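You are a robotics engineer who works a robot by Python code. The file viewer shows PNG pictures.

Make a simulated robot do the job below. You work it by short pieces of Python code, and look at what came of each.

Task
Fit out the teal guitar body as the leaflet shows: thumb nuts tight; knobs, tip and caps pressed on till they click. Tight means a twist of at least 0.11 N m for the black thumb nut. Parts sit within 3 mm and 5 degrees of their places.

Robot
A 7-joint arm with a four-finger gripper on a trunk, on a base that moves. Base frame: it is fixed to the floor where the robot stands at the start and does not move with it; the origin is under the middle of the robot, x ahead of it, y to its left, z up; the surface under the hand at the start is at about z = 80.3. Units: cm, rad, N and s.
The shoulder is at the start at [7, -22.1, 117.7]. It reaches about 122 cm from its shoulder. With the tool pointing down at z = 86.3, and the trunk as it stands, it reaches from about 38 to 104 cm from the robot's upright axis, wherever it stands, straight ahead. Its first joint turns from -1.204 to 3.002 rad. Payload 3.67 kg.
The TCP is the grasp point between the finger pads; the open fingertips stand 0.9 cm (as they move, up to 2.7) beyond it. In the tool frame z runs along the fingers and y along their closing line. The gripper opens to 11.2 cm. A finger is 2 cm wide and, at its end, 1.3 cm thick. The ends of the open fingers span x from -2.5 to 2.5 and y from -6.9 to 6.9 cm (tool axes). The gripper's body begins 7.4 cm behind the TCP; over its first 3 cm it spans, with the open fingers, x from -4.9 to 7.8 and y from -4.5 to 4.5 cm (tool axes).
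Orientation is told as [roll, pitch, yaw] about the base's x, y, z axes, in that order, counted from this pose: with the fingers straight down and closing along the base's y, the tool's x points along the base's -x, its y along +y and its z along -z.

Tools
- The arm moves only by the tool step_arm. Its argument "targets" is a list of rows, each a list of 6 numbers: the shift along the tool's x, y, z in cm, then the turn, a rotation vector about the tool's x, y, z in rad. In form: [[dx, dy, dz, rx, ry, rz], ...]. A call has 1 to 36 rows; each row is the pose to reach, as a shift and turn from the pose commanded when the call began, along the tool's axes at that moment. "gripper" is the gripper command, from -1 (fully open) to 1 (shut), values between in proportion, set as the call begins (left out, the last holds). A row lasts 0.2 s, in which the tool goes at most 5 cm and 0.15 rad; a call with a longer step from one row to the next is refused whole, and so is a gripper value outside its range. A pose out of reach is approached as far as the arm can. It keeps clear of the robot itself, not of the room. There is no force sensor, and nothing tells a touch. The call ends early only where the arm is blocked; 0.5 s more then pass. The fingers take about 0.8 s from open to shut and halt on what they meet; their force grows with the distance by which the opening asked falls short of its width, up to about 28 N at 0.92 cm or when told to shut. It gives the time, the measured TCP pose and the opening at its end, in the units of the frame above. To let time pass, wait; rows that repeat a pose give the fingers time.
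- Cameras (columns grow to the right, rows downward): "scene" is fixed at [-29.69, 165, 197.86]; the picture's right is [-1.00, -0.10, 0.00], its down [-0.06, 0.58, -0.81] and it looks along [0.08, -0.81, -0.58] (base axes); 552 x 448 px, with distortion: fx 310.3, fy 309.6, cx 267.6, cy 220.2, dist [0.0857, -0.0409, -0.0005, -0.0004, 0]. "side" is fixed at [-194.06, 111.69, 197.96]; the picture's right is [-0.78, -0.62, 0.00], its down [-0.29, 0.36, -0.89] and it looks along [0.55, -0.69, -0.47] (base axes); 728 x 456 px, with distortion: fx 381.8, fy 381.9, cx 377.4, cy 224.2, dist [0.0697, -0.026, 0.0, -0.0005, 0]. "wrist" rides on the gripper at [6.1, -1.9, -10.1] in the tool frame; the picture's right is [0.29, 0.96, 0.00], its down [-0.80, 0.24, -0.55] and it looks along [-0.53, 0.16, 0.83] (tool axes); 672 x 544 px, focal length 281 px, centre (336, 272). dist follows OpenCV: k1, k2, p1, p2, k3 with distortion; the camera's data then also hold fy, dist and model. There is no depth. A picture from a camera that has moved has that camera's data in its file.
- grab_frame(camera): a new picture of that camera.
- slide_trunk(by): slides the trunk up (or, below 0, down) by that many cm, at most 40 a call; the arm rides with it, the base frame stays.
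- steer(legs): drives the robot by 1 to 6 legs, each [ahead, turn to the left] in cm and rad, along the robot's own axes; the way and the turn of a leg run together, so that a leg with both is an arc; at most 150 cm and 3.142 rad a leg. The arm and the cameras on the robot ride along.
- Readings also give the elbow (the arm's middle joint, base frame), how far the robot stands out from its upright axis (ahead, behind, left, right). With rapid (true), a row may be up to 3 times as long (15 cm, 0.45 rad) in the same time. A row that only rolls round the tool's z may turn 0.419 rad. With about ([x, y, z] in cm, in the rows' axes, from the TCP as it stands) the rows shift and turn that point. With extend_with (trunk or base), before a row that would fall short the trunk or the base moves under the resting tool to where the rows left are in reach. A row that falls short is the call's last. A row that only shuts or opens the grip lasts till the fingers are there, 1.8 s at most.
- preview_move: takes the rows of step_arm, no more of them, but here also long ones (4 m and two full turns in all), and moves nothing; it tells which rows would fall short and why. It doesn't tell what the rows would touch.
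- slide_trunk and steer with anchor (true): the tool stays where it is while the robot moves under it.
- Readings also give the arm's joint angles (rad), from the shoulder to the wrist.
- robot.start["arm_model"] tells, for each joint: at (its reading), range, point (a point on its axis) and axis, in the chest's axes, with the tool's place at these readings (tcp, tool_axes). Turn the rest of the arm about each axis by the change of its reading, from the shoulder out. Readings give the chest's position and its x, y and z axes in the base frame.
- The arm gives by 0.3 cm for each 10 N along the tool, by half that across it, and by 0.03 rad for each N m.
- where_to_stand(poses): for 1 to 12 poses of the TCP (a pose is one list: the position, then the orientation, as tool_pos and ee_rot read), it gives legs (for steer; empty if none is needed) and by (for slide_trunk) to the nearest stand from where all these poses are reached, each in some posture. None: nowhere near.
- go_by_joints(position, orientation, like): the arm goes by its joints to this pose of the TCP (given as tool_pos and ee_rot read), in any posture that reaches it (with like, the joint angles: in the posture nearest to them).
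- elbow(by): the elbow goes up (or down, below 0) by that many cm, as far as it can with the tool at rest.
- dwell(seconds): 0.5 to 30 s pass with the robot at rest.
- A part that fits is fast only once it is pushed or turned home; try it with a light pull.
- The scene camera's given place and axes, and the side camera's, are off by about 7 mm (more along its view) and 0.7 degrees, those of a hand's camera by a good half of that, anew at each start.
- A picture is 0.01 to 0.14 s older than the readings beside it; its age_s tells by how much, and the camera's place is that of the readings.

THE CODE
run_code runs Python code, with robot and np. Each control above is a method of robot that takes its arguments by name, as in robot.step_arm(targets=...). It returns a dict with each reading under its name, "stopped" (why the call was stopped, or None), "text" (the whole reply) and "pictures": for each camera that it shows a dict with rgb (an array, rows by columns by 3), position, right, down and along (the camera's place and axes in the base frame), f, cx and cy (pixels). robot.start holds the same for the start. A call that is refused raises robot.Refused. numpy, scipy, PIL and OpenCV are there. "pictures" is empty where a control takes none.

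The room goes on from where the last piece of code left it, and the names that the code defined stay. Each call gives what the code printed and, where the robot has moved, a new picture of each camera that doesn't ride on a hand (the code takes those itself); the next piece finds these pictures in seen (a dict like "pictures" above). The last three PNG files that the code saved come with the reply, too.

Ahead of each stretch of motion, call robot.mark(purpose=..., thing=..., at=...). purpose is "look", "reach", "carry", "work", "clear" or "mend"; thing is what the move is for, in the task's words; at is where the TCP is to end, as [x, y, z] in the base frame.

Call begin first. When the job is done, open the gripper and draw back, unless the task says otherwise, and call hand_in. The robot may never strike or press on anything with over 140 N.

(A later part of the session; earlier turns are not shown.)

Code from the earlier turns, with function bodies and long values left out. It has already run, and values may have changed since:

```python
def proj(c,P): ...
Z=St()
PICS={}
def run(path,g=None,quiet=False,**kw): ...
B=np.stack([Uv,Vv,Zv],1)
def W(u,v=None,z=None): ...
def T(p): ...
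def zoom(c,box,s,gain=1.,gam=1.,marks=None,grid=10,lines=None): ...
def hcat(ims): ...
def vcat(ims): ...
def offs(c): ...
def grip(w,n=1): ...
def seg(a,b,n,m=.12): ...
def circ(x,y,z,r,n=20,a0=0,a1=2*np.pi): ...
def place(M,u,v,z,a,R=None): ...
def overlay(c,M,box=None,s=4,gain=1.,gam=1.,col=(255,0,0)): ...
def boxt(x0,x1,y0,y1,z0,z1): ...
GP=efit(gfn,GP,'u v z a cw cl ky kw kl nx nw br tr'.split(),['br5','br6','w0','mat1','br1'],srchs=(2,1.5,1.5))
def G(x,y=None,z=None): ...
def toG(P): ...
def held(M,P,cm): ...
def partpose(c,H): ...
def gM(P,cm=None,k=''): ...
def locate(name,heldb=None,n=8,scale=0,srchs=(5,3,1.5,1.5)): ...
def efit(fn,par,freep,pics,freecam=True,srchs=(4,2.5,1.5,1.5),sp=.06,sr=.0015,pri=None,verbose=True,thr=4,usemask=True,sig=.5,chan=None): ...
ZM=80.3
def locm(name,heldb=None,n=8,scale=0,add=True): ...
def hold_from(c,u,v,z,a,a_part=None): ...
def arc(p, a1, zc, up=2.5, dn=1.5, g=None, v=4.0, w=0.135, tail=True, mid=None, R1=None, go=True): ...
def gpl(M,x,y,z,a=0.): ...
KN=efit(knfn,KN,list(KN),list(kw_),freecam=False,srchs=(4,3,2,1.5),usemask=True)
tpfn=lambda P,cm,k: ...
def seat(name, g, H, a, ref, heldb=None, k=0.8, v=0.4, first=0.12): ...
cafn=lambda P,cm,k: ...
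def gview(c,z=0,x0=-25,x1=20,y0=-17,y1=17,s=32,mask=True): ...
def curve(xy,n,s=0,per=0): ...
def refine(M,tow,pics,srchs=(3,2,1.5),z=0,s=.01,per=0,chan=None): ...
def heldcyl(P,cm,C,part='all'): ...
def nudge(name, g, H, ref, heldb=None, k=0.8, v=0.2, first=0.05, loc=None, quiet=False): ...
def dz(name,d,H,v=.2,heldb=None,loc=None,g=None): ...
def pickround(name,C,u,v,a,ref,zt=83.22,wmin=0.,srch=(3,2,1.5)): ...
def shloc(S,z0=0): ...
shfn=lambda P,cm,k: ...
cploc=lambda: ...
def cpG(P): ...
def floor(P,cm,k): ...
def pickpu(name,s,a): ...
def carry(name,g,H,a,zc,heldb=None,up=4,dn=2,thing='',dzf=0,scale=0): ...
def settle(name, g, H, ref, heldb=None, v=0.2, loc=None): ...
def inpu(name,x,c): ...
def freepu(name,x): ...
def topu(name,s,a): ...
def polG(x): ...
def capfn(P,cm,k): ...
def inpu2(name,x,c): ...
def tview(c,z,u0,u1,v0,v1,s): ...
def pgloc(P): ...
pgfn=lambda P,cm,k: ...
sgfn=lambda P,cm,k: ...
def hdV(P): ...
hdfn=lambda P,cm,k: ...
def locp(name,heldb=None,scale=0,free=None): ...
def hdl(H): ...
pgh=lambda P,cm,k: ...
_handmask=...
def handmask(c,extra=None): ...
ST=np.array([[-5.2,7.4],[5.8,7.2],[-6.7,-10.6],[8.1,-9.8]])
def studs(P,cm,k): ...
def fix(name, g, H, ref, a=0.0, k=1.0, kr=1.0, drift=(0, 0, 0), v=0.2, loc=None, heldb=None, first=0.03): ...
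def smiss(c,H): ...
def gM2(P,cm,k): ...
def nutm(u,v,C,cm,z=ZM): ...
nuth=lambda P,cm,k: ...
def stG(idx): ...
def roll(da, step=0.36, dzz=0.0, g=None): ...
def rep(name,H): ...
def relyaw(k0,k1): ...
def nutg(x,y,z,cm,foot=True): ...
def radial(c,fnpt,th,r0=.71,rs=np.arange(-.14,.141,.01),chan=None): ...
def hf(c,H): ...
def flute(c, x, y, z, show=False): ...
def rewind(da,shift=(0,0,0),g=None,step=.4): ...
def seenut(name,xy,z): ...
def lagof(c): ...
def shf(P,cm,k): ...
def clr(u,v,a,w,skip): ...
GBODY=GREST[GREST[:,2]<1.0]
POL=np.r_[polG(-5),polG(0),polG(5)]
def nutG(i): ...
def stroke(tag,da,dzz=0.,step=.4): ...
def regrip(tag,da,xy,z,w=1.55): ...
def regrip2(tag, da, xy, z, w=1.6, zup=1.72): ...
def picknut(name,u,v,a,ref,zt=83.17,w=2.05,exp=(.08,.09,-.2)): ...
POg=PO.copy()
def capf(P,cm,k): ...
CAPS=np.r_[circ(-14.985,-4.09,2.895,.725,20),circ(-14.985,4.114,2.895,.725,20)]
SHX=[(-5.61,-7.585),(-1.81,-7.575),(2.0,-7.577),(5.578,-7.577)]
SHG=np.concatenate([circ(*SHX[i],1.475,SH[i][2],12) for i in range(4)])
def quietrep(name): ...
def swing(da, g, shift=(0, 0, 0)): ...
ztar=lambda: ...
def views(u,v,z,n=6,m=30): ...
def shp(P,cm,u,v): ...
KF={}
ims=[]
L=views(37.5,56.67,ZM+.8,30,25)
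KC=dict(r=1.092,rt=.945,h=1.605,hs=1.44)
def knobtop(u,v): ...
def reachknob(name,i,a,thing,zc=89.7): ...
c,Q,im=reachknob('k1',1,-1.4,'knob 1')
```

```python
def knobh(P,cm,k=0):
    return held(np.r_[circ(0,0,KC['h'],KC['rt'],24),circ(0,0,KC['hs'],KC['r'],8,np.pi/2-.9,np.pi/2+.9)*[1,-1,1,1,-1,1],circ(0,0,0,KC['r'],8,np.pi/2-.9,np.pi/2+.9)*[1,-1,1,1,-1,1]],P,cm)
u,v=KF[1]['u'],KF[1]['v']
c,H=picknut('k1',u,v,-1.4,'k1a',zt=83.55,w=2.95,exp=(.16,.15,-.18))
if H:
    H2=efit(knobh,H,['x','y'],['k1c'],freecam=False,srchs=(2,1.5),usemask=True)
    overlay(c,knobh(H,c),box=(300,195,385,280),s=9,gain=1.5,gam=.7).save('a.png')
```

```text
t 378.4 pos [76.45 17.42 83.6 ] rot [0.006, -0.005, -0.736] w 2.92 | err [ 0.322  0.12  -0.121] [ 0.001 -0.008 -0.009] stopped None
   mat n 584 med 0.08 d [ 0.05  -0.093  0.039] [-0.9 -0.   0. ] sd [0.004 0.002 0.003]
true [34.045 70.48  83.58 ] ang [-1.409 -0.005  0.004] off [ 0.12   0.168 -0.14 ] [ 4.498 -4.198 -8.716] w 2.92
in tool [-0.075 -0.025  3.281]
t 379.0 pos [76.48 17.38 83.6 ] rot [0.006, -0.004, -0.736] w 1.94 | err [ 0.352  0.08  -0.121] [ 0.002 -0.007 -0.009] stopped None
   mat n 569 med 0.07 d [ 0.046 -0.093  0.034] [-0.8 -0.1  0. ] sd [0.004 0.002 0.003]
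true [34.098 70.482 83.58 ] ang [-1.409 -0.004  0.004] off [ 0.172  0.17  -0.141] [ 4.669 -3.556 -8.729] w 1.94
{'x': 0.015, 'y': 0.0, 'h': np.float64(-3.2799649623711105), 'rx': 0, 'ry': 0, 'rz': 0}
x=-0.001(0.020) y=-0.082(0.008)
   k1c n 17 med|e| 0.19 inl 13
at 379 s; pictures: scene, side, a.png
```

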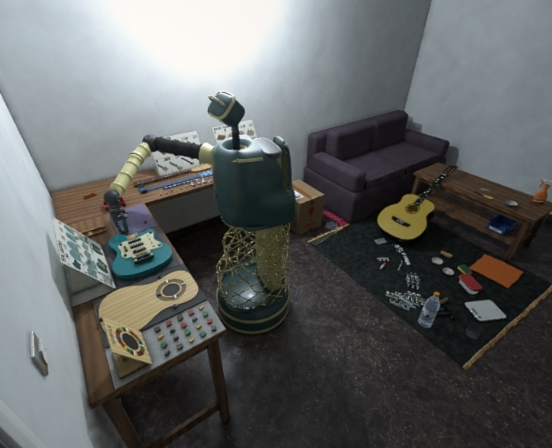

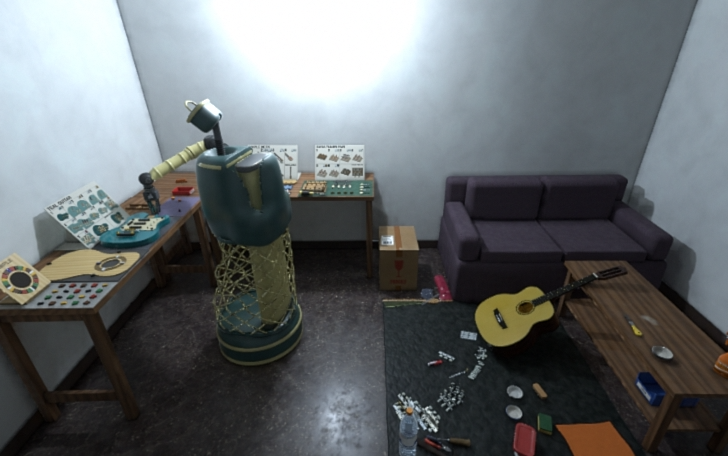

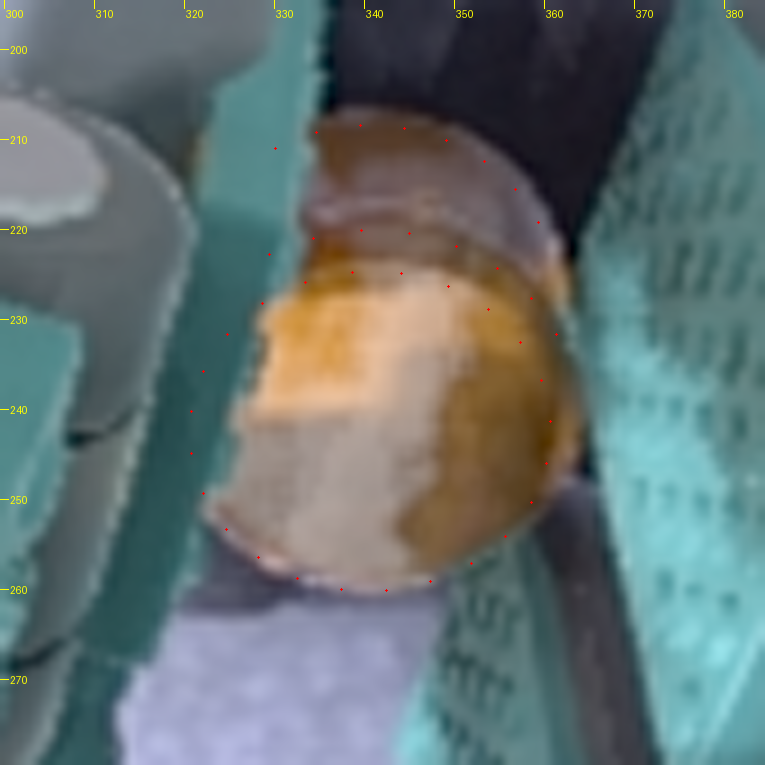

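```python
def knobh(P,cm,k=0):
    n=-np.pi/2
    M=np.r_[circ(0,0,KC['h'],KC['rt'],8,n-.6,n+.9),circ(0,0,KC['hs'],KC['r'],8,n-.5,n+.9),circ(0,0,0,KC['r'],10,n-.5,n+1.2),circ(0,0,KC['hs'],KC['r'],6,-.2,.6),circ(0,0,KC['h'],KC['rt'],8,1.2,2.3)]
    return held(M,P,cm)
print(proj(PICS['k1c'],held(circ(0,0,0,1,4,-np.pi/4,7*np.pi/4),H,PICS['k1c'])[:,:3]))
def knobh(P,cm,k=0):
    M=np.r_[circ(0,0,KC['h'],KC['rt'],8,-2.5,-1.2),circ(0,0,KC['hs'],KC['r'],8,-2.5,-1.2),circ(0,0,0,KC['r'],10,-2.6,-1.2),circ(0,0,KC['hs'],KC['r'],6,2.3,3.2),circ(0,0,KC['h'],KC['rt'],8,.7,1.9)]
    return held(M,P,cm)
Hb=hold_from(PICS['k1b'],u,v,ZM,-1.4+0.);Hb.update(rz=0);print(Hb)
Hb2=efit(knobh,Hb,['x','y'],['k1b'],freecam=False,srchs=(2,1.5,1),usemask=False,thr=2)
H2=efit(knobh,dict(H,y=-.07),['x','y'],['k1c'],freecam=False,srchs=(1.5,1),usemask=False,thr=2)
H3=efit(knobh,H2,['x','y','rx'],['k1c'],freecam=False,srchs=(1.5,1),usemask=False,thr=2)
hcat([overlay(PICS['k1b'],knobh(Hb2,PICS['k1b']),box=(305,195,380,275),s=10,gain=1.5,gam=.7),overlay(c,knobh(H2,c),box=(305,195,380,275),s=10,gain=1.5,gam=.7)]).save('a.png')
```

```text
[[321.813 223.467]
 [334.96  244.894]
 [358.629 233.615]
 [346.291 211.054]]
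{'x': np.float64(0.02464182622710051), 'y': np.float64(0.07493453939640743), 'h': np.float64(-3.2807317912734497), 'rx': np.float64(-0.004901038231274924), 'ry': np.float64(-0.0037190508472191033), 'rz': 0}
x=-0.001(0.010) y=0.079(0.006)
   k1b n 40 med|e| 0.26 inl 37
x=-0.005(0.010) y=-0.081(0.007)
   k1c n 35 med|e| 0.21 inl 33
x=-0.006(0.010) y=-0.094(0.012) rx=-0.012(0.008)
   k1c n 34 med|e| 0.2 inl 33
at 379 s; pictures: a.png
```

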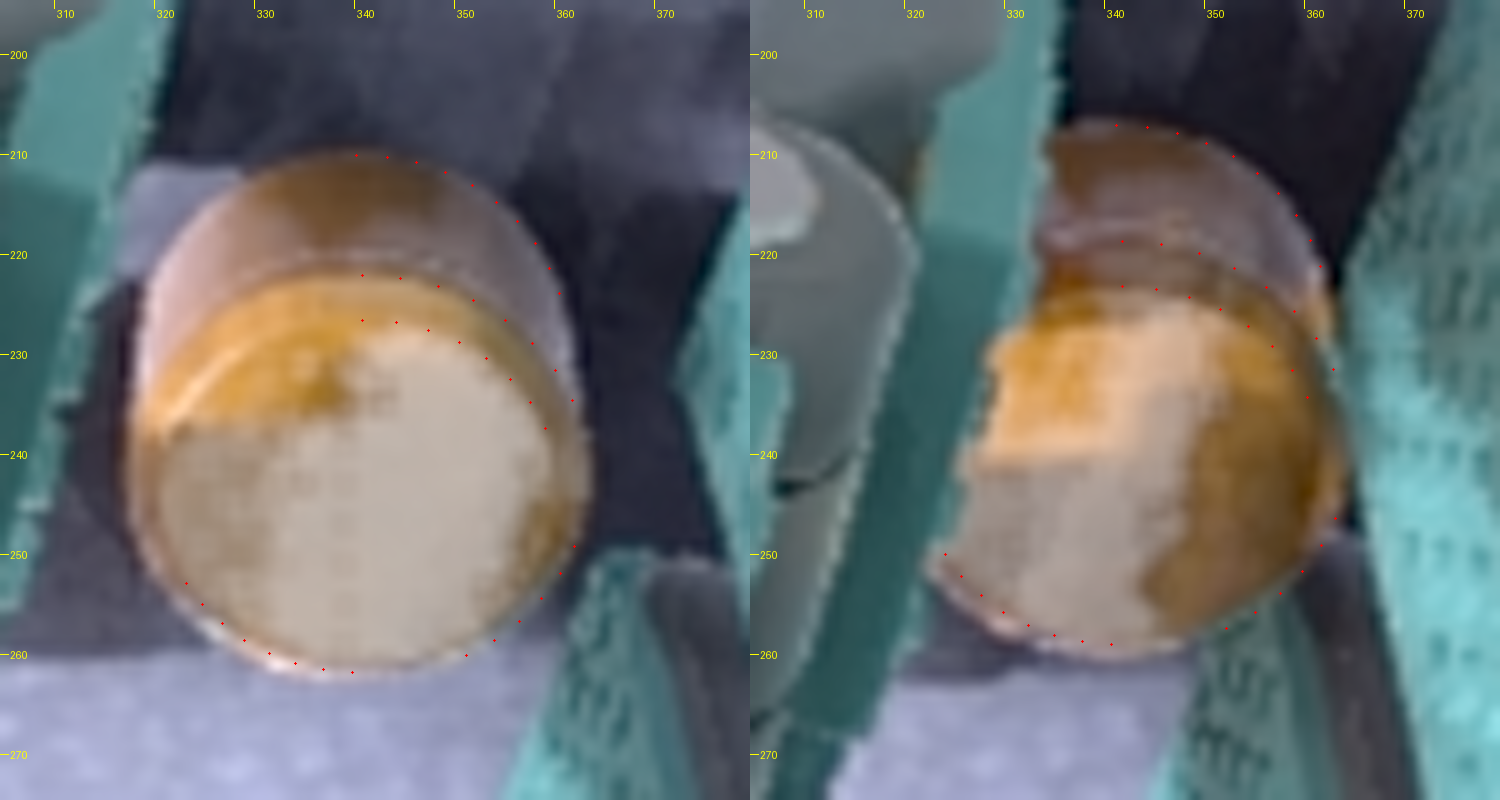

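```python
H=dict(H2);H['x']=.008
HB=[boxt(-1.25,1.25,-1.2,1.2,1.6,3.35)]
GM=np.r_[GBODY,SHG[12:],POL,nutG(0),nutG(1),nutG(2),nutG(3),CAPS,POg]
BIAS=np.array([.12,.3,-.28])
g=np.r_[SHX[0],2.0]
c=carry('k1d',g,H,-.4,90.3,heldb=HB,up=4.5,dn=.8,thing='knob 1',dzf=1.6)
H2=efit(knobh,H,['x','y'],['k1d'],freecam=False,srchs=(1.5,1),usemask=False,thr=2)
overlay(c,np.r_[gM(None),gpl(SHG[:12],0,0,0),knobh(H2,c)],box=(0,0,672,400),s=2).save('a.png')
```

```text
t 382.1 pos [49.87 33.9  89.29] rot [-0.002, -0.003, 0.281] w 1.94 | err [ 0.246  0.074 -0.502] [-0.001 -0.003 -0.001] stopped None
   k1d n 290 med|e| 0.23 inl 264 d [-0.081  0.076  0.047] [-1.3 -1.6  0.2] sd [0.011 0.01  0.007]
true [ 4.523 60.231 89.281] ang [-0.394 -0.004 -0.005] off [ 0.042  0.342 -0.51 ] [ 2.134 -6.098 -2.839] w 1.94
  part [-5.668 -7.536  1.769] [ 0.003 -0.006 -0.403] miss [-0.058  0.049 -0.231]
x=0.007(0.010) y=-0.069(0.007)
   k1d n 36 med|e| 0.25 inl 34
at 382 s; pictures: scene, side, a.png
```

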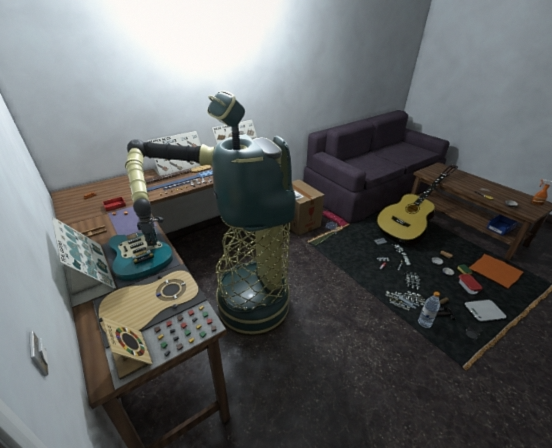

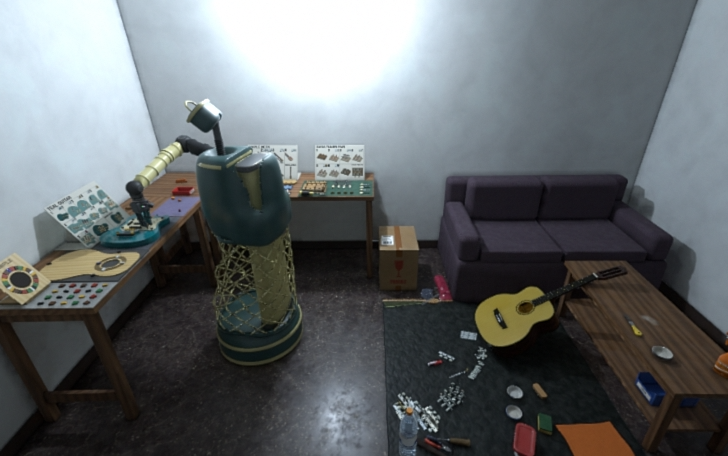

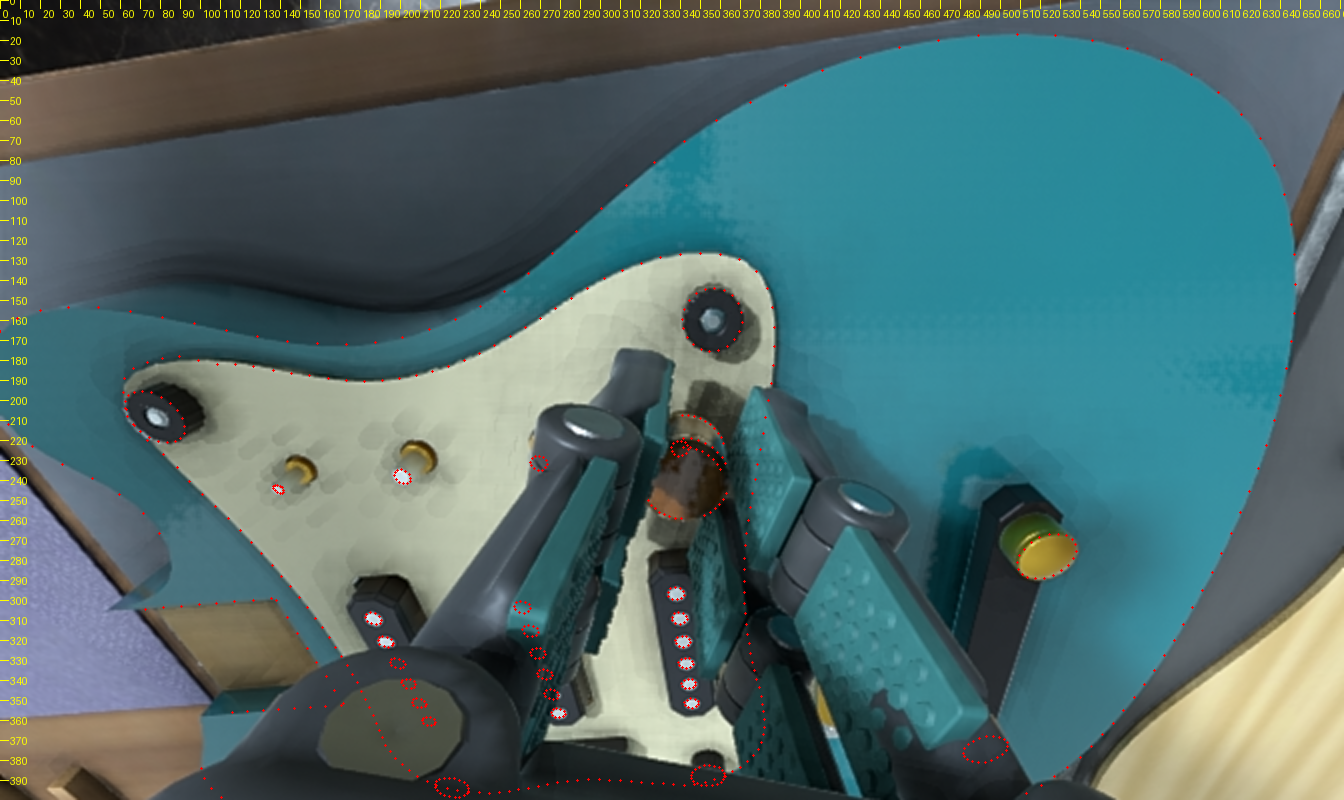

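```python
H['y']=-.074
c=nudge('k1e',np.r_[SHX[0],1.1],H,PICS['k1d'],heldb=HB,k=.8,v=.2);print(T(offs(c)[0]))
H2=efit(knobh,H,['x','y'],['k1e'],freecam=False,srchs=(1.5,1),usemask=False,thr=2)
q=partpose(c,H)[0]
if q[2]<1.28 and np.linalg.norm(q[:2]-SHX[0])<.13:
    c=nudge('k1f',np.r_[SHX[0],.45],H,PICS['k1e'],heldb=HB,k=.7,v=.18,first=.03);print(T(offs(c)[0]))
    H2=efit(knobh,H,['x','y'],['k1f'],freecam=False,srchs=(1.5,1),usemask=False,thr=2)
overlay(c,knobh(H2,c),box=(305,195,380,275),s=8,gain=1.5,gam=.7).save('a.png')
```

```text
k1e n 287 med|e| 0.23 inl 260 d [-0.107  0.018  0.04 ] [-0.9 -1.2 -0.7] sd [0.01  0.01  0.007]
true [ 4.559 60.168 88.858] ang [-0.394 -0.005 -0.005] off [ 0.033  0.323 -0.265] [ 2.345 -6.749 -2.896] w 1.94
  part [-5.628 -7.592  1.346] [ 0.004 -0.006 -0.403] miss [-0.018 -0.007  0.246]
[ 0.033  0.323 -0.265]
x=-0.000(0.010) y=-0.066(0.007)
   k1e n 38 med|e| 0.24 inl 36
at 384 s; pictures: scene, side, a.png
```

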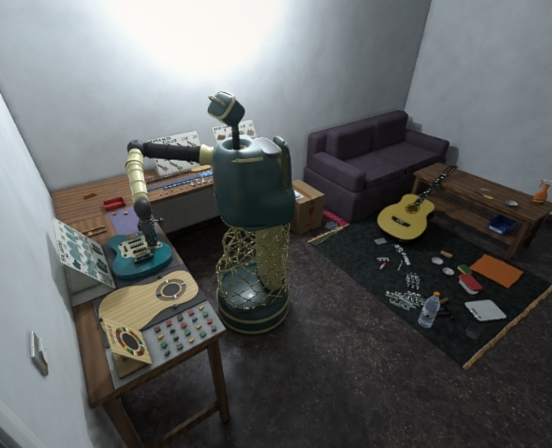

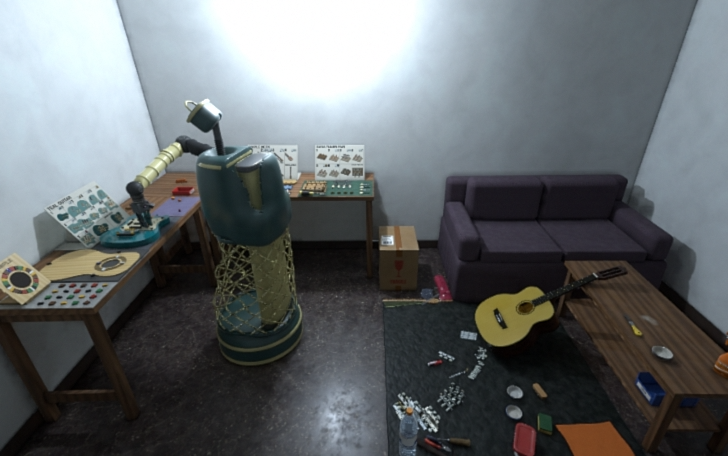

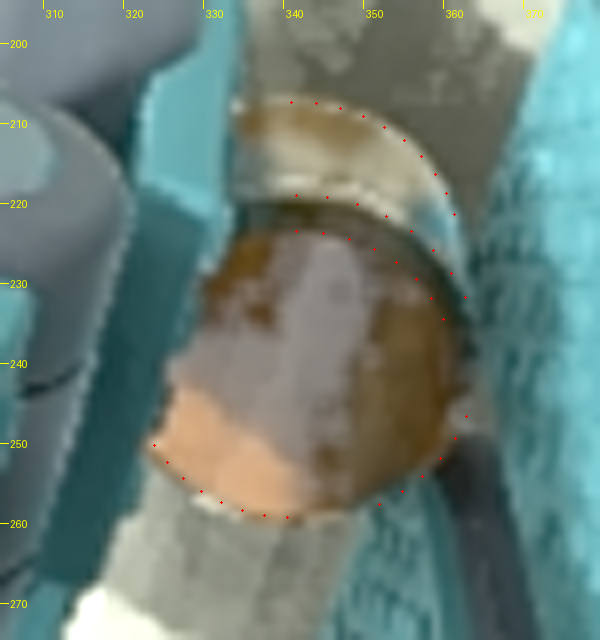

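```python
c=nudge('k1f',np.r_[SHX[0],.6],H,PICS['k1e'],heldb=HB,k=.7,v=.18,first=.03);print(T(offs(c)[0]))
H2=efit(knobh,H,['x','y'],['k1f'],freecam=False,srchs=(1.5,1),usemask=False,thr=2)
```

```text
k1f n 285 med|e| 0.21 inl 253 d [-0.089  0.116 -0.003] [-1.4 -1.4  1. ] sd [0.01  0.009 0.007]
true [ 4.535 60.232 88.102] ang [-0.394 -0.004 -0.006] off [-0.004  0.381 -0.275] [ 1.08  -6.592 -3.077] w 1.94
  part [-5.652 -7.532  0.59 ] [ 0.002 -0.006 -0.403] miss [-0.042  0.053 -0.01 ]
[-0.004  0.381 -0.275]
x=0.000(0.011) y=-0.068(0.007)
   k1f n 34 med|e| 0.24 inl 32
at 385 s; pictures: scene, side
```

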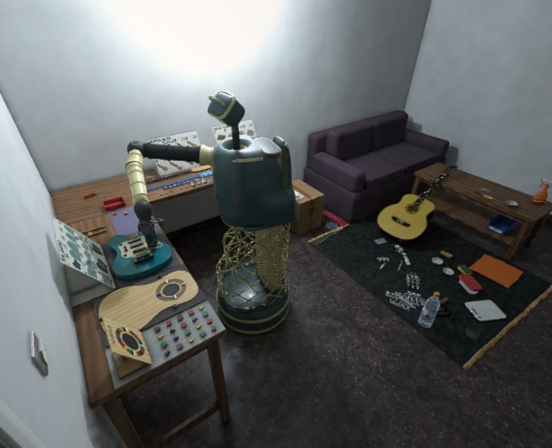

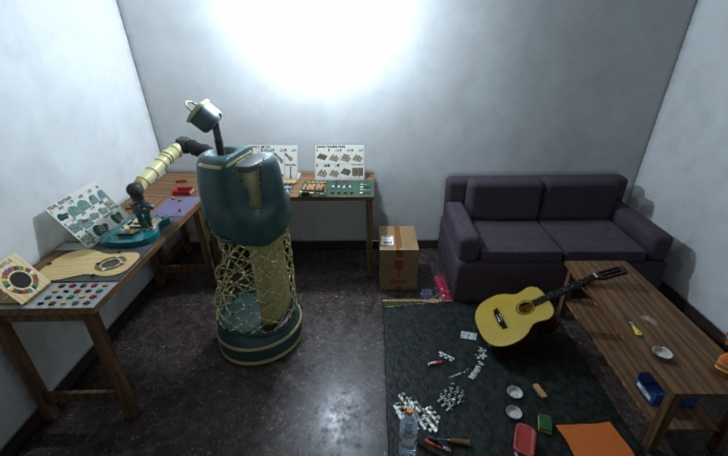

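```python
robot.mark(purpose='work',thing='knob 1 (press on)',at=list(map(float,G(*SHX[0],.35-H['h']))))
def hfit(k):
    Q=efit(knobh,H,['x','y'],[k],freecam=False,srchs=(1.5,1),usemask=False,thr=2,verbose=False);print('  hold',round(Q['x'],3),round(Q['y'],3),'offz',round(offs(PICS[k])[0][2],3),'w',PICS[k]['read']['width']);return Q
c=nudge('k1g',np.r_[SHX[0],.25],H,PICS['k1f'],heldb=HB,k=.6,v=.16,first=.03);hfit('k1g')
c=dz('k1h',-.55,H,v=.14,heldb=HB);hfit('k1h')
```

```text
k1g n 273 med|e| 0.25 inl 242 d [-0.073 -0.016  0.091] [-1.9 -1.4  0.4] sd [0.01  0.009 0.007]
true [ 4.585 60.179 87.951] ang [-0.393 -0.005 -0.   ] off [ 0.021  0.36  -0.086] [ 4.406 -1.973 -2.186] w 1.94
  part [-5.617 -7.574  0.439] [ 0.005 -0.001 -0.402] miss [-0.007  0.011  0.189]
  hold 0.001 -0.058 offz -0.086 w 1.94
   k1h n 276 med|e| 0.21 inl 243 d [-0.069 -0.015  0.092] [-1.7 -1.4  0.6] sd [0.01  0.009 0.007]
true [ 4.589 60.181 87.938] ang [-0.393 -0.003 -0.001] off [0.024 0.362 0.451] [ 2.67  -2.545 -1.542] w 1.94
  part [-5.612 -7.578  0.426] cmd z -0.025
  hold -0.006 -0.055 offz 0.451 w 1.94
at 387 s; pictures: scene, side
```

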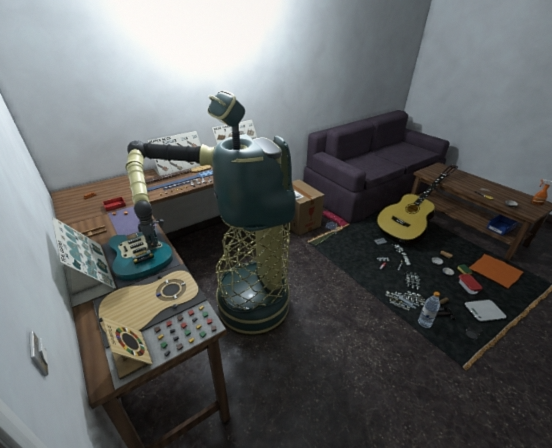

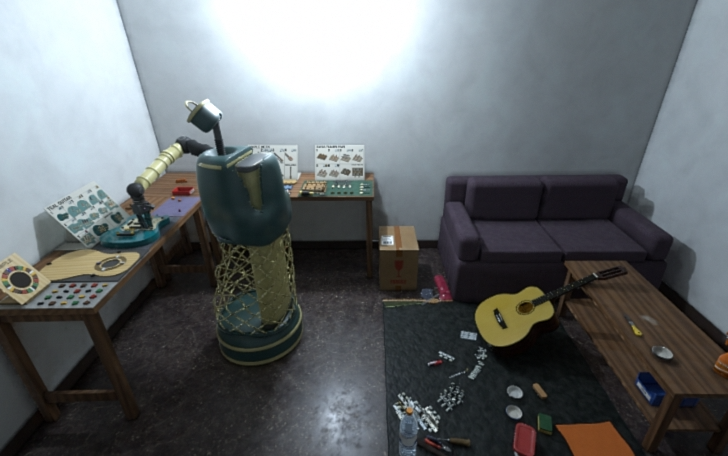

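```python
c=dz('k1i',-.33,H,v=.11,heldb=HB);hfit('k1i')
```

```text
k1i n 275 med|e| 0.23 inl 244 d [-0.025  0.048  0.063] [-1.6 -2.1  0.1] sd [0.01  0.009 0.008]
true [ 4.577 60.17  87.917] ang [-0.393 -0.005 -0.003] off [0.013 0.352 0.76 ] [ 3.84  -4.566 -2.059] w 1.94
  part [-5.617 -7.585  0.405] cmd z -0.355
  hold -0.002 -0.047 offz 0.76 w 1.94
at 388 s; pictures: scene, side
```

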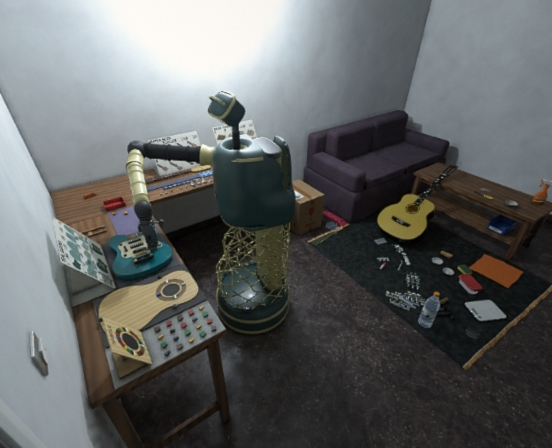

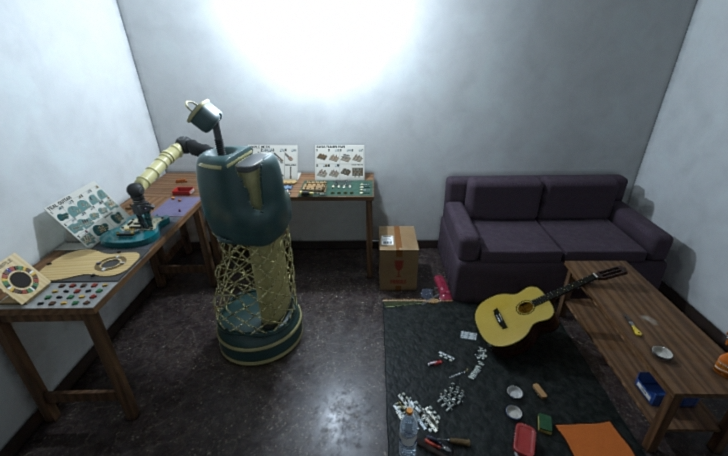

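```python
robot.mark(purpose='work',thing='knob 1 (light pull check)',at=list(map(float,G(*SHX[0],.43-H['h']))))
p0=Z.p.copy()
run([(p0+[0,0,d],Z.R) for d in(.35,.7,.95,1.12,1.24)],quiet=True)
c=locate('k1j',HB);print(partpose(c,H)[0],'cmd z',round(Z.p[2]-GP['z']+H['h'],3));hfit('k1j')
```

```text
k1j n 271 med|e| 0.22 inl 238 d [-0.017  0.079  0.086] [-1.8 -1.9  0.4] sd [0.01  0.009 0.007]
true [ 4.597 60.167 87.96 ] ang [-0.393 -0.002 -0.003] off [ 0.032  0.348 -0.437] [ 1.093 -3.468 -2.131] w 1.94
[-5.601 -7.598  0.449] cmd z 0.885
  hold 0.031 -0.053 offz -0.437 w 1.94
at 389 s; pictures: scene, side
```

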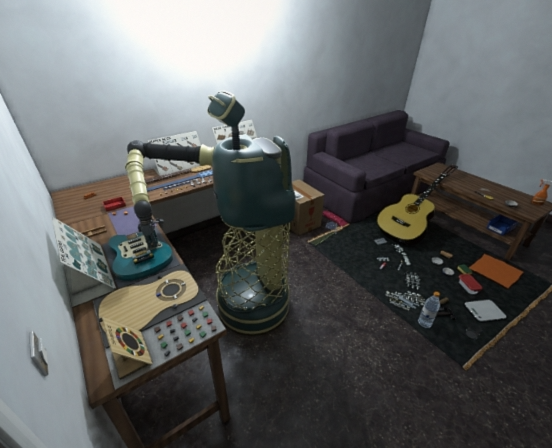

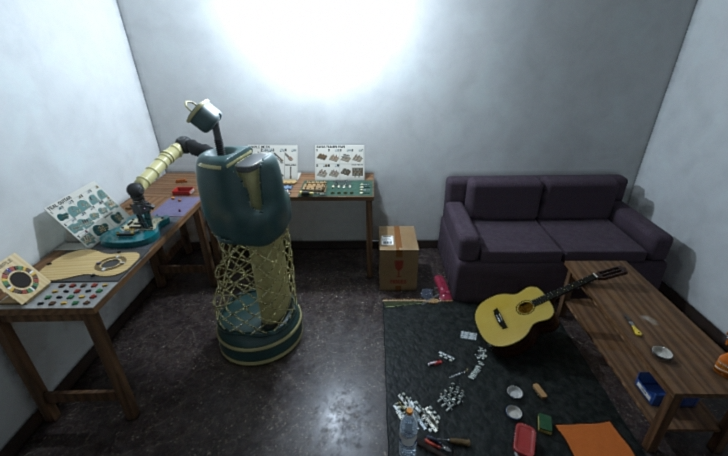

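```python
c=dz('k1k',.17,H,v=.09,heldb=HB);hfit('k1k')
```

```text
k1k n 270 med|e| 0.21 inl 234 d [-0.018  0.078  0.085] [-1.6 -1.9  0.5] sd [0.01  0.009 0.007]
true [ 4.596 60.167 87.96 ] ang [-0.393 -0.002 -0.003] off [ 0.032  0.348 -0.607] [ 1.217 -3.597 -2.038] w 1.94
  part [-5.601 -7.597  0.448] cmd z 1.055
  hold 0.014 -0.047 offz -0.607 w 1.94
at 390 s; pictures: scene, side
```

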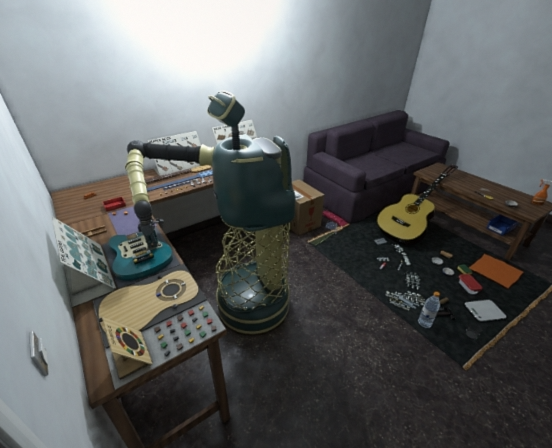

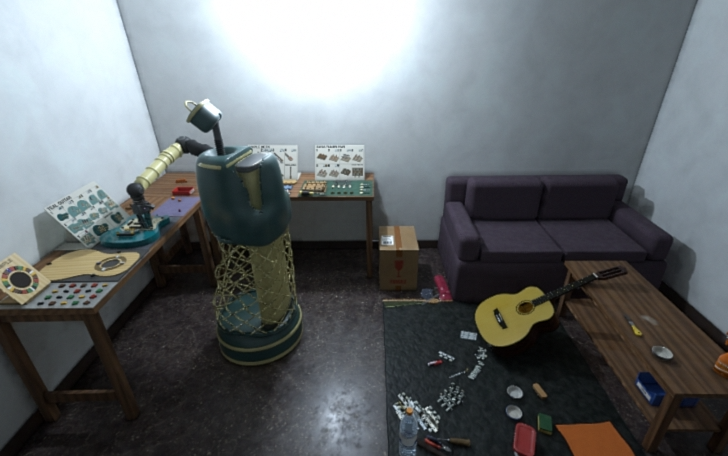

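```python
robot.mark(purpose='clear',thing='knob 1',at=list(map(float,Z.p+[0,0,3])))
grip(2.7);c=locate('k1l',HB);print('spring-back',relyaw('k1k','k1l'))
def knobg(P,cm,k=0):
    d=toG(cm['position'])[:2]-[P['x'],P['y']];ph=np.arctan2(d[1],d[0])
    return gpl(np.r_[circ(P['x'],P['y'],P['z']+KC['h'],KC['rt'],20),circ(P['x'],P['y'],P['z']+KC['hs'],KC['r'],8,ph-1,ph+1),circ(P['x'],P['y'],P['z'],KC['r'],8,ph-1,ph+1)],0,0,0)
Q=efit(knobg,dict(x=SHX[0][0],y=SHX[0][1],z=.43),['x','y'],['k1l'],freecam=False,srchs=(2,1.5,1),usemask=False,thr=2)
overlay(c,knobg(Q,c),box=(300,190,385,275),s=8,gain=1.3,gam=.8).save('a.png')
```

```text
t 390.4 pos [49.94 33.95 88.29] rot [-0.001, -0.006, 0.279] w 2.71 | err [ 0.319  0.232 -0.277] [ 0.001 -0.006 -0.003] stopped None
   k1l n 295 med|e| 0.21 inl 256 d [0.015 0.004 0.042] [-1.5 -1.2 -0.7] sd [0.01  0.009 0.007]
true [ 4.634 60.175 88.321] ang [-0.394 -0.005 -0.004] off [ 0.07   0.357 -0.246] [ 2.887 -5.106 -3.034] w 2.71
spring-back (array([0.038, 0.009, 0.361]), array([ 1.7, -1.5, -1. ]))
x=-5.595(0.008) y=-7.561(0.007)
   k1l n 34 med|e| 0.27 inl 30
at 390 s; pictures: scene, side, a.png
```

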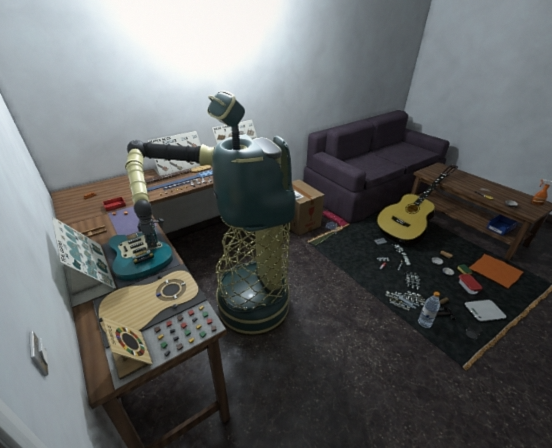

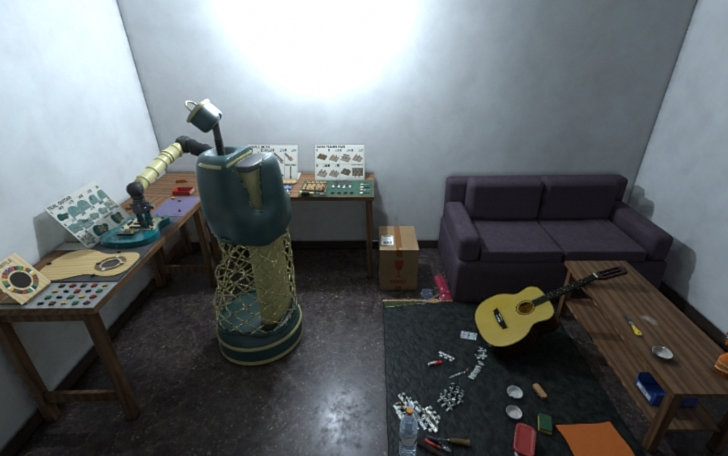

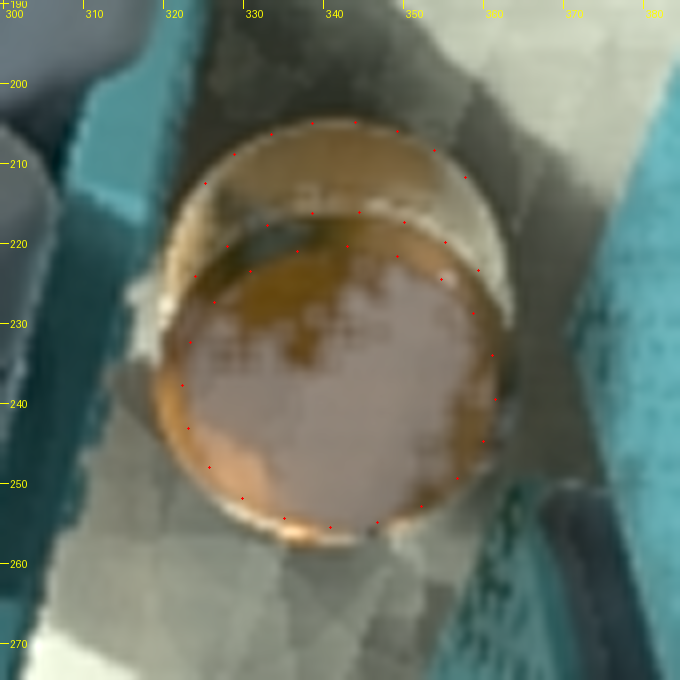

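```python
def reachknob(name,i,a,thing,zc=90.2):
    u,v=KF[i]['u'],KF[i]['v']
    robot.mark(purpose='reach',thing=thing,at=list(map(float,W(u,v,83.55))))
    arc((u-.1,v-.08,85.4),a,zc,up=2.4,dn=2)
    c=locm(name+'a')
    Q=efit(lambda P,cm,k:shp(KC,cm,P['u'],P['v']),dict(u=u,v=v),['u','v'],[name+'a'],freecam=False,srchs=(2,1.5),pri=dict(u=.05,v=.05))
    im=overlay(c,shp(KC,c,u,v),box=(290,170,390,270),s=6)
    return c,Q,im
c,Q,im=reachknob('k2',2,-1.2,'knob 2')
u,v=KF[2]['u'],KF[2]['v'];H=None
if np.hypot(Q['u']-u,Q['v']-v)<.12:
    c,H=picknut('k2',u,v,-1.2,'k2a',zt=83.55,w=2.7,exp=(.12,.08,-.16))
if H:
    H2=efit(knobh,H,['x','y'],['k2c'],freecam=False,srchs=(3,2,1.5,1),usemask=False,thr=2)
    im=hcat([im,overlay(c,knobh(H2,c),box=(305,195,380,275),s=8,gain=1.5,gam=.7)])
im.save('a.png')
```

```text
t 394.9 pos [85.08 -3.02 85.21] rot [0.007, -0.002, -0.53] w 2.71 | err [ 0.206 -0.105 -0.19 ] [ 0.005 -0.005 -0.003] stopped None
   mat n 476 med 0.12 d [-0.126 -0.034 -0.014] [-1.1 -2.3 -0.5] sd [0.006 0.003 0.002]
true [55.285 64.585 85.192] ang [-1.204 -0.005  0.004] off [ 0.101  0.035 -0.208] [ 5.794 -3.47  -3.669] w 2.71
u=55.269(0.007) v=64.629(0.008)
   k2a n 40 med|e| 0.31 inl 32
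t 396.2 pos [85.09 -3.04 83.47] rot [0.006, -0.003, -0.531] w 2.71 | err [ 0.207 -0.147 -0.262] [ 0.004 -0.006 -0.004] stopped None
   mat n 443 med 0.11 d [-0.014 -0.057  0.017] [-1.3 -2.5  0.3] sd [0.005 0.003 0.001]
true [55.343 64.629 83.497] ang [-1.204 -0.005  0.004] off [ 0.17   0.058 -0.235] [ 5.397 -3.809 -3.551] w 2.71
in tool [0.072 0.011 3.196]
t 396.8 pos [85.13 -3.08 83.42] rot [0.006, -0.001, -0.531] w 1.87 | err [ 0.247 -0.187 -0.312] [ 0.005 -0.004 -0.004] stopped None
   mat n 448 med 0.11 d [-0.017 -0.058  0.012] [-1.1 -2.8  0.2] sd [0.005 0.003 0.001]
true [55.399 64.639 83.448] ang [-1.204 -0.005  0.004] off [ 0.227  0.068 -0.284] [ 5.163 -2.94  -3.645] w 1.87
{'x': 0.015, 'y': 0.0, 'h': np.float64(-3.1482728196045997), 'rx': 0, 'ry': 0, 'rz': 0}
x=0.027(0.011) y=-0.054(0.007)
   k2c n 35 med|e| 0.17 inl 31
at 397 s; pictures: scene, side, a.png
```

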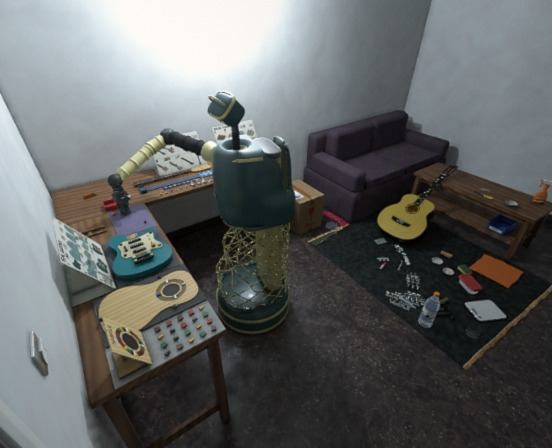

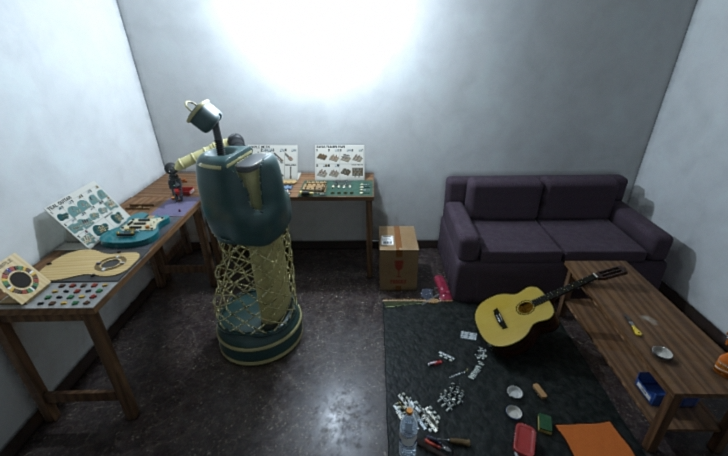

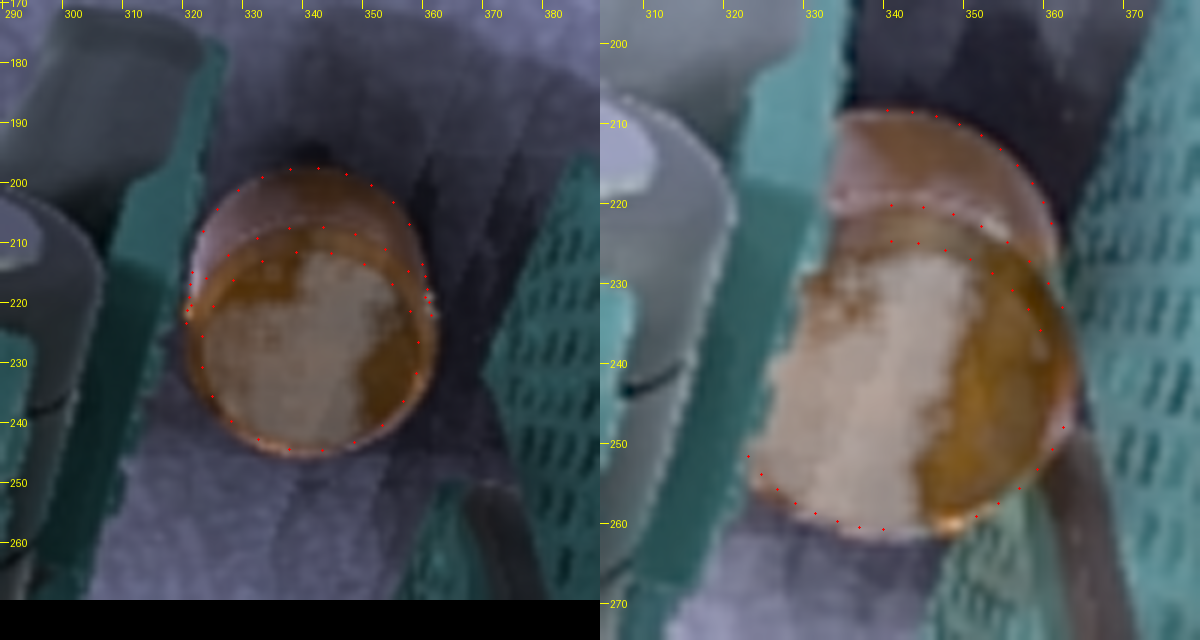

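```python
H=dict(H2);H['x']=.015
def knobG(i): return circ(*SHX[i],.43+KC['h'],KC['rt'],20)
def knobon(name,i,thing,a=-np.pi/2):
    global H
    g=np.r_[SHX[i],2.0]
    c=carry(name+'d',g,H,a,90.2,heldb=HB,up=4.5,dn=.8,thing=thing,dzf=1.6)
    Q=hfit(name+'d');H['y']=(H['y']+Q['y'])/2
    q=partpose(c,H)[0];ref=name+'d'
    if np.linalg.norm(q[:2]-SHX[i])>.14 and q[2]>1.75:
        c=nudge(name+'d2',np.r_[SHX[i],1.68],H,PICS[ref],heldb=HB,k=.85,v=.2);ref=name+'d2'
    c=nudge(name+'e',np.r_[SHX[i],1.05],H,PICS[ref],heldb=HB,k=.8,v=.2);hfit(name+'e')
    return c
GM=np.r_[GBODY,SHG[24:],POL,nutG(0),nutG(1),nutG(2),nutG(3),CAPS,POg]
BIAS=np.array([.08,.32,-.3])
c=knobon('k2',1,'knob 2')
overlay(c,np.r_[gM(None),gpl(knobG(0),0,0,0),knobh(H,c)],box=(0,0,672,400),s=2).save('a.png')
```

```text
t 400.8 pos [52.26 30.95 89.43] rot [0.007, -0.004, -0.89] w 1.87 | err [ 0.253  0.174 -0.25 ] [ 0.001 -0.008 -0.001] stopped None
   k2d n 259 med|e| 0.2 inl 230 d [-0.012 -0.005  0.067] [-1.6 -0.8  0.3] sd [0.011 0.013 0.01 ]
true [ 8.356 60.137 89.504] ang [-1.563 -0.006  0.004] off [ 0.004  0.286 -0.177] [ 3.979 -6.284 -0.767] w 1.87
  part [-1.867 -7.596  2.123] [ 0.008 -0.002 -1.572] miss [-0.057 -0.021  0.123]
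  hold 0.021 -0.045 offz -0.177 w 1.87
   k2e n 260 med|e| 0.19 inl 238 d [-0.025  0.021 -0.011] [ 0.  -0.8 -0.5] sd [0.009 0.012 0.009]
true [ 8.482 60.214 88.345] ang [-1.567 -0.001  0.   ] off [ 0.089  0.346 -0.262] [ 0.031 -1.192 -5.585] w 1.87
  part [-1.751 -7.532  0.965] [ 0.001 -0.001 -1.576] miss [ 0.059  0.043 -0.085]
  hold 0.026 -0.049 offz -0.262 w 1.87
at 403 s; pictures: scene, side, a.png
```

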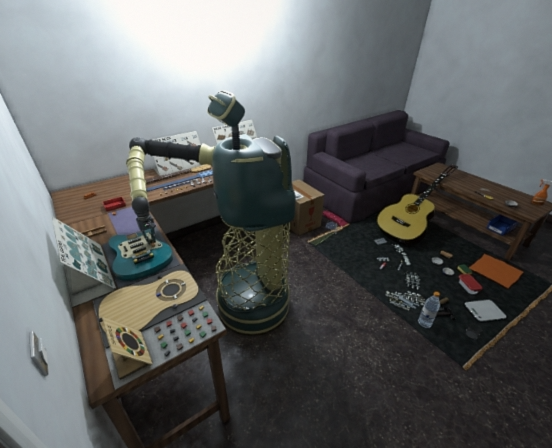

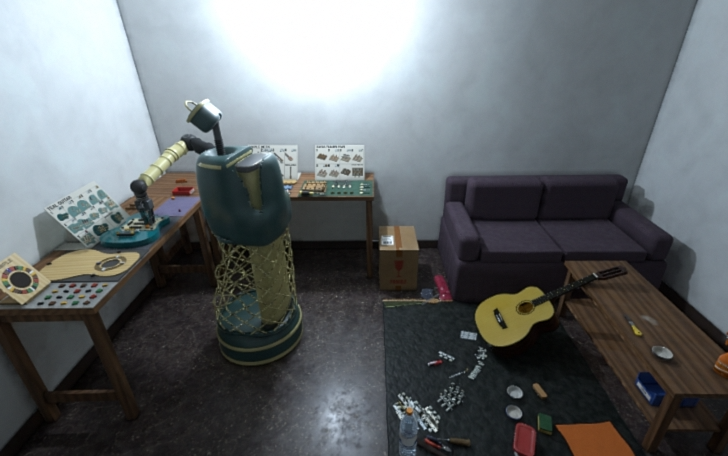

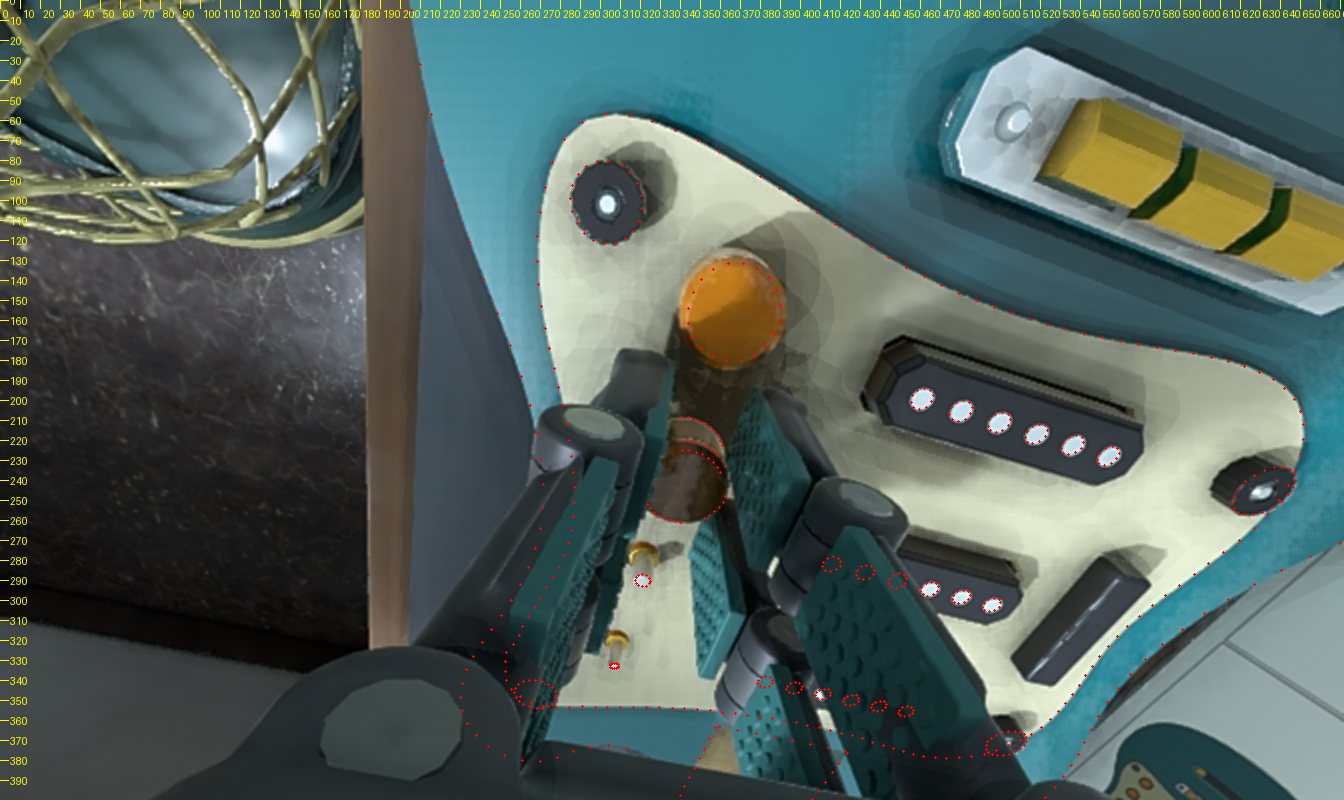

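```python
def presspull(name,xy,thing,zs=.43,over=.75,pull=.28,loc_h=None):
    hf=loc_h or hfit
    robot.mark(purpose='work',thing=thing+' (press on)',at=list(map(float,G(*xy,zs-H['h']))))
    off0=offs(PICS[name+'e'])[0][2]
    c=nudge(name+'f',np.r_[xy,zs+.04],H,PICS[name+'e'],heldb=HB,k=.8,v=.2,first=.03);hf(name+'f')
    c=dz(name+'g',-over-.04,H,v=.16,heldb=HB);hf(name+'g');z=partpose(c,H)[0][2]
    if abs(z-zs)>.09: print('not at the seat');return c
    robot.mark(purpose='work',thing=thing+' (light pull check)',at=list(map(float,G(*xy,zs-H['h']))))
    d=(z+.03+.27+pull)-(Z.p[2]-GP['z']+H['h']);p0=Z.p.copy()
    run([(p0+[0,0,d*f],Z.R) for f in(.3,.58,.78,.91,1)],quiet=True)
    c=locate(name+'h',HB);print('  pulled',partpose(c,H)[0],'cmd z',round(Z.p[2]-GP['z']+H['h'],3));hf(name+'h');return c
c=presspull('k2',SHX[1],'knob 2')
```

```text
k2f n 259 med|e| 0.18 inl 234 d [-0.053  0.063 -0.013] [-0.2  1.  -0.7] sd [0.009 0.011 0.009]
true [ 8.477 60.139 87.87 ] ang [-1.568 -0.003  0.003] off [ 0.13   0.305 -0.242] [ 3.336 -3.22  -6.267] w 1.87
  part [-1.751 -7.597  0.49 ] [ 0.005  0.    -1.577] miss [ 0.059 -0.022  0.02 ]
  hold 0.038 -0.053 offz -0.242 w 1.87
   k2g n 263 med|e| 0.22 inl 233 d [-0.049  0.013  0.119] [-0.6 -0.7 -0.1] sd [0.009 0.011 0.009]
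true [ 8.443 60.132 87.807] ang [-1.569 -0.006  0.006] off [0.095 0.298 0.485] [ 5.999 -5.566 -6.949] w 1.87
  part [-1.778 -7.596  0.427] cmd z -0.058
  hold 0.038 -0.051 offz 0.485 w 1.87
   k2h n 258 med|e| 0.18 inl 240 d [-0.043  0.033  0.036] [-0.1 -0.5 -1.9] sd [0.009 0.011 0.008]
true [ 8.406 60.174 87.836] ang [-1.568 -0.005  0.001] off [ 0.059  0.341 -0.551] [ 1.073 -4.811 -6.554] w 1.87
  pulled [-1.817 -7.568  0.456] cmd z 1.007
  hold 0.036 -0.045 offz -0.551 w 1.87
at 406 s; pictures: scene, side
```

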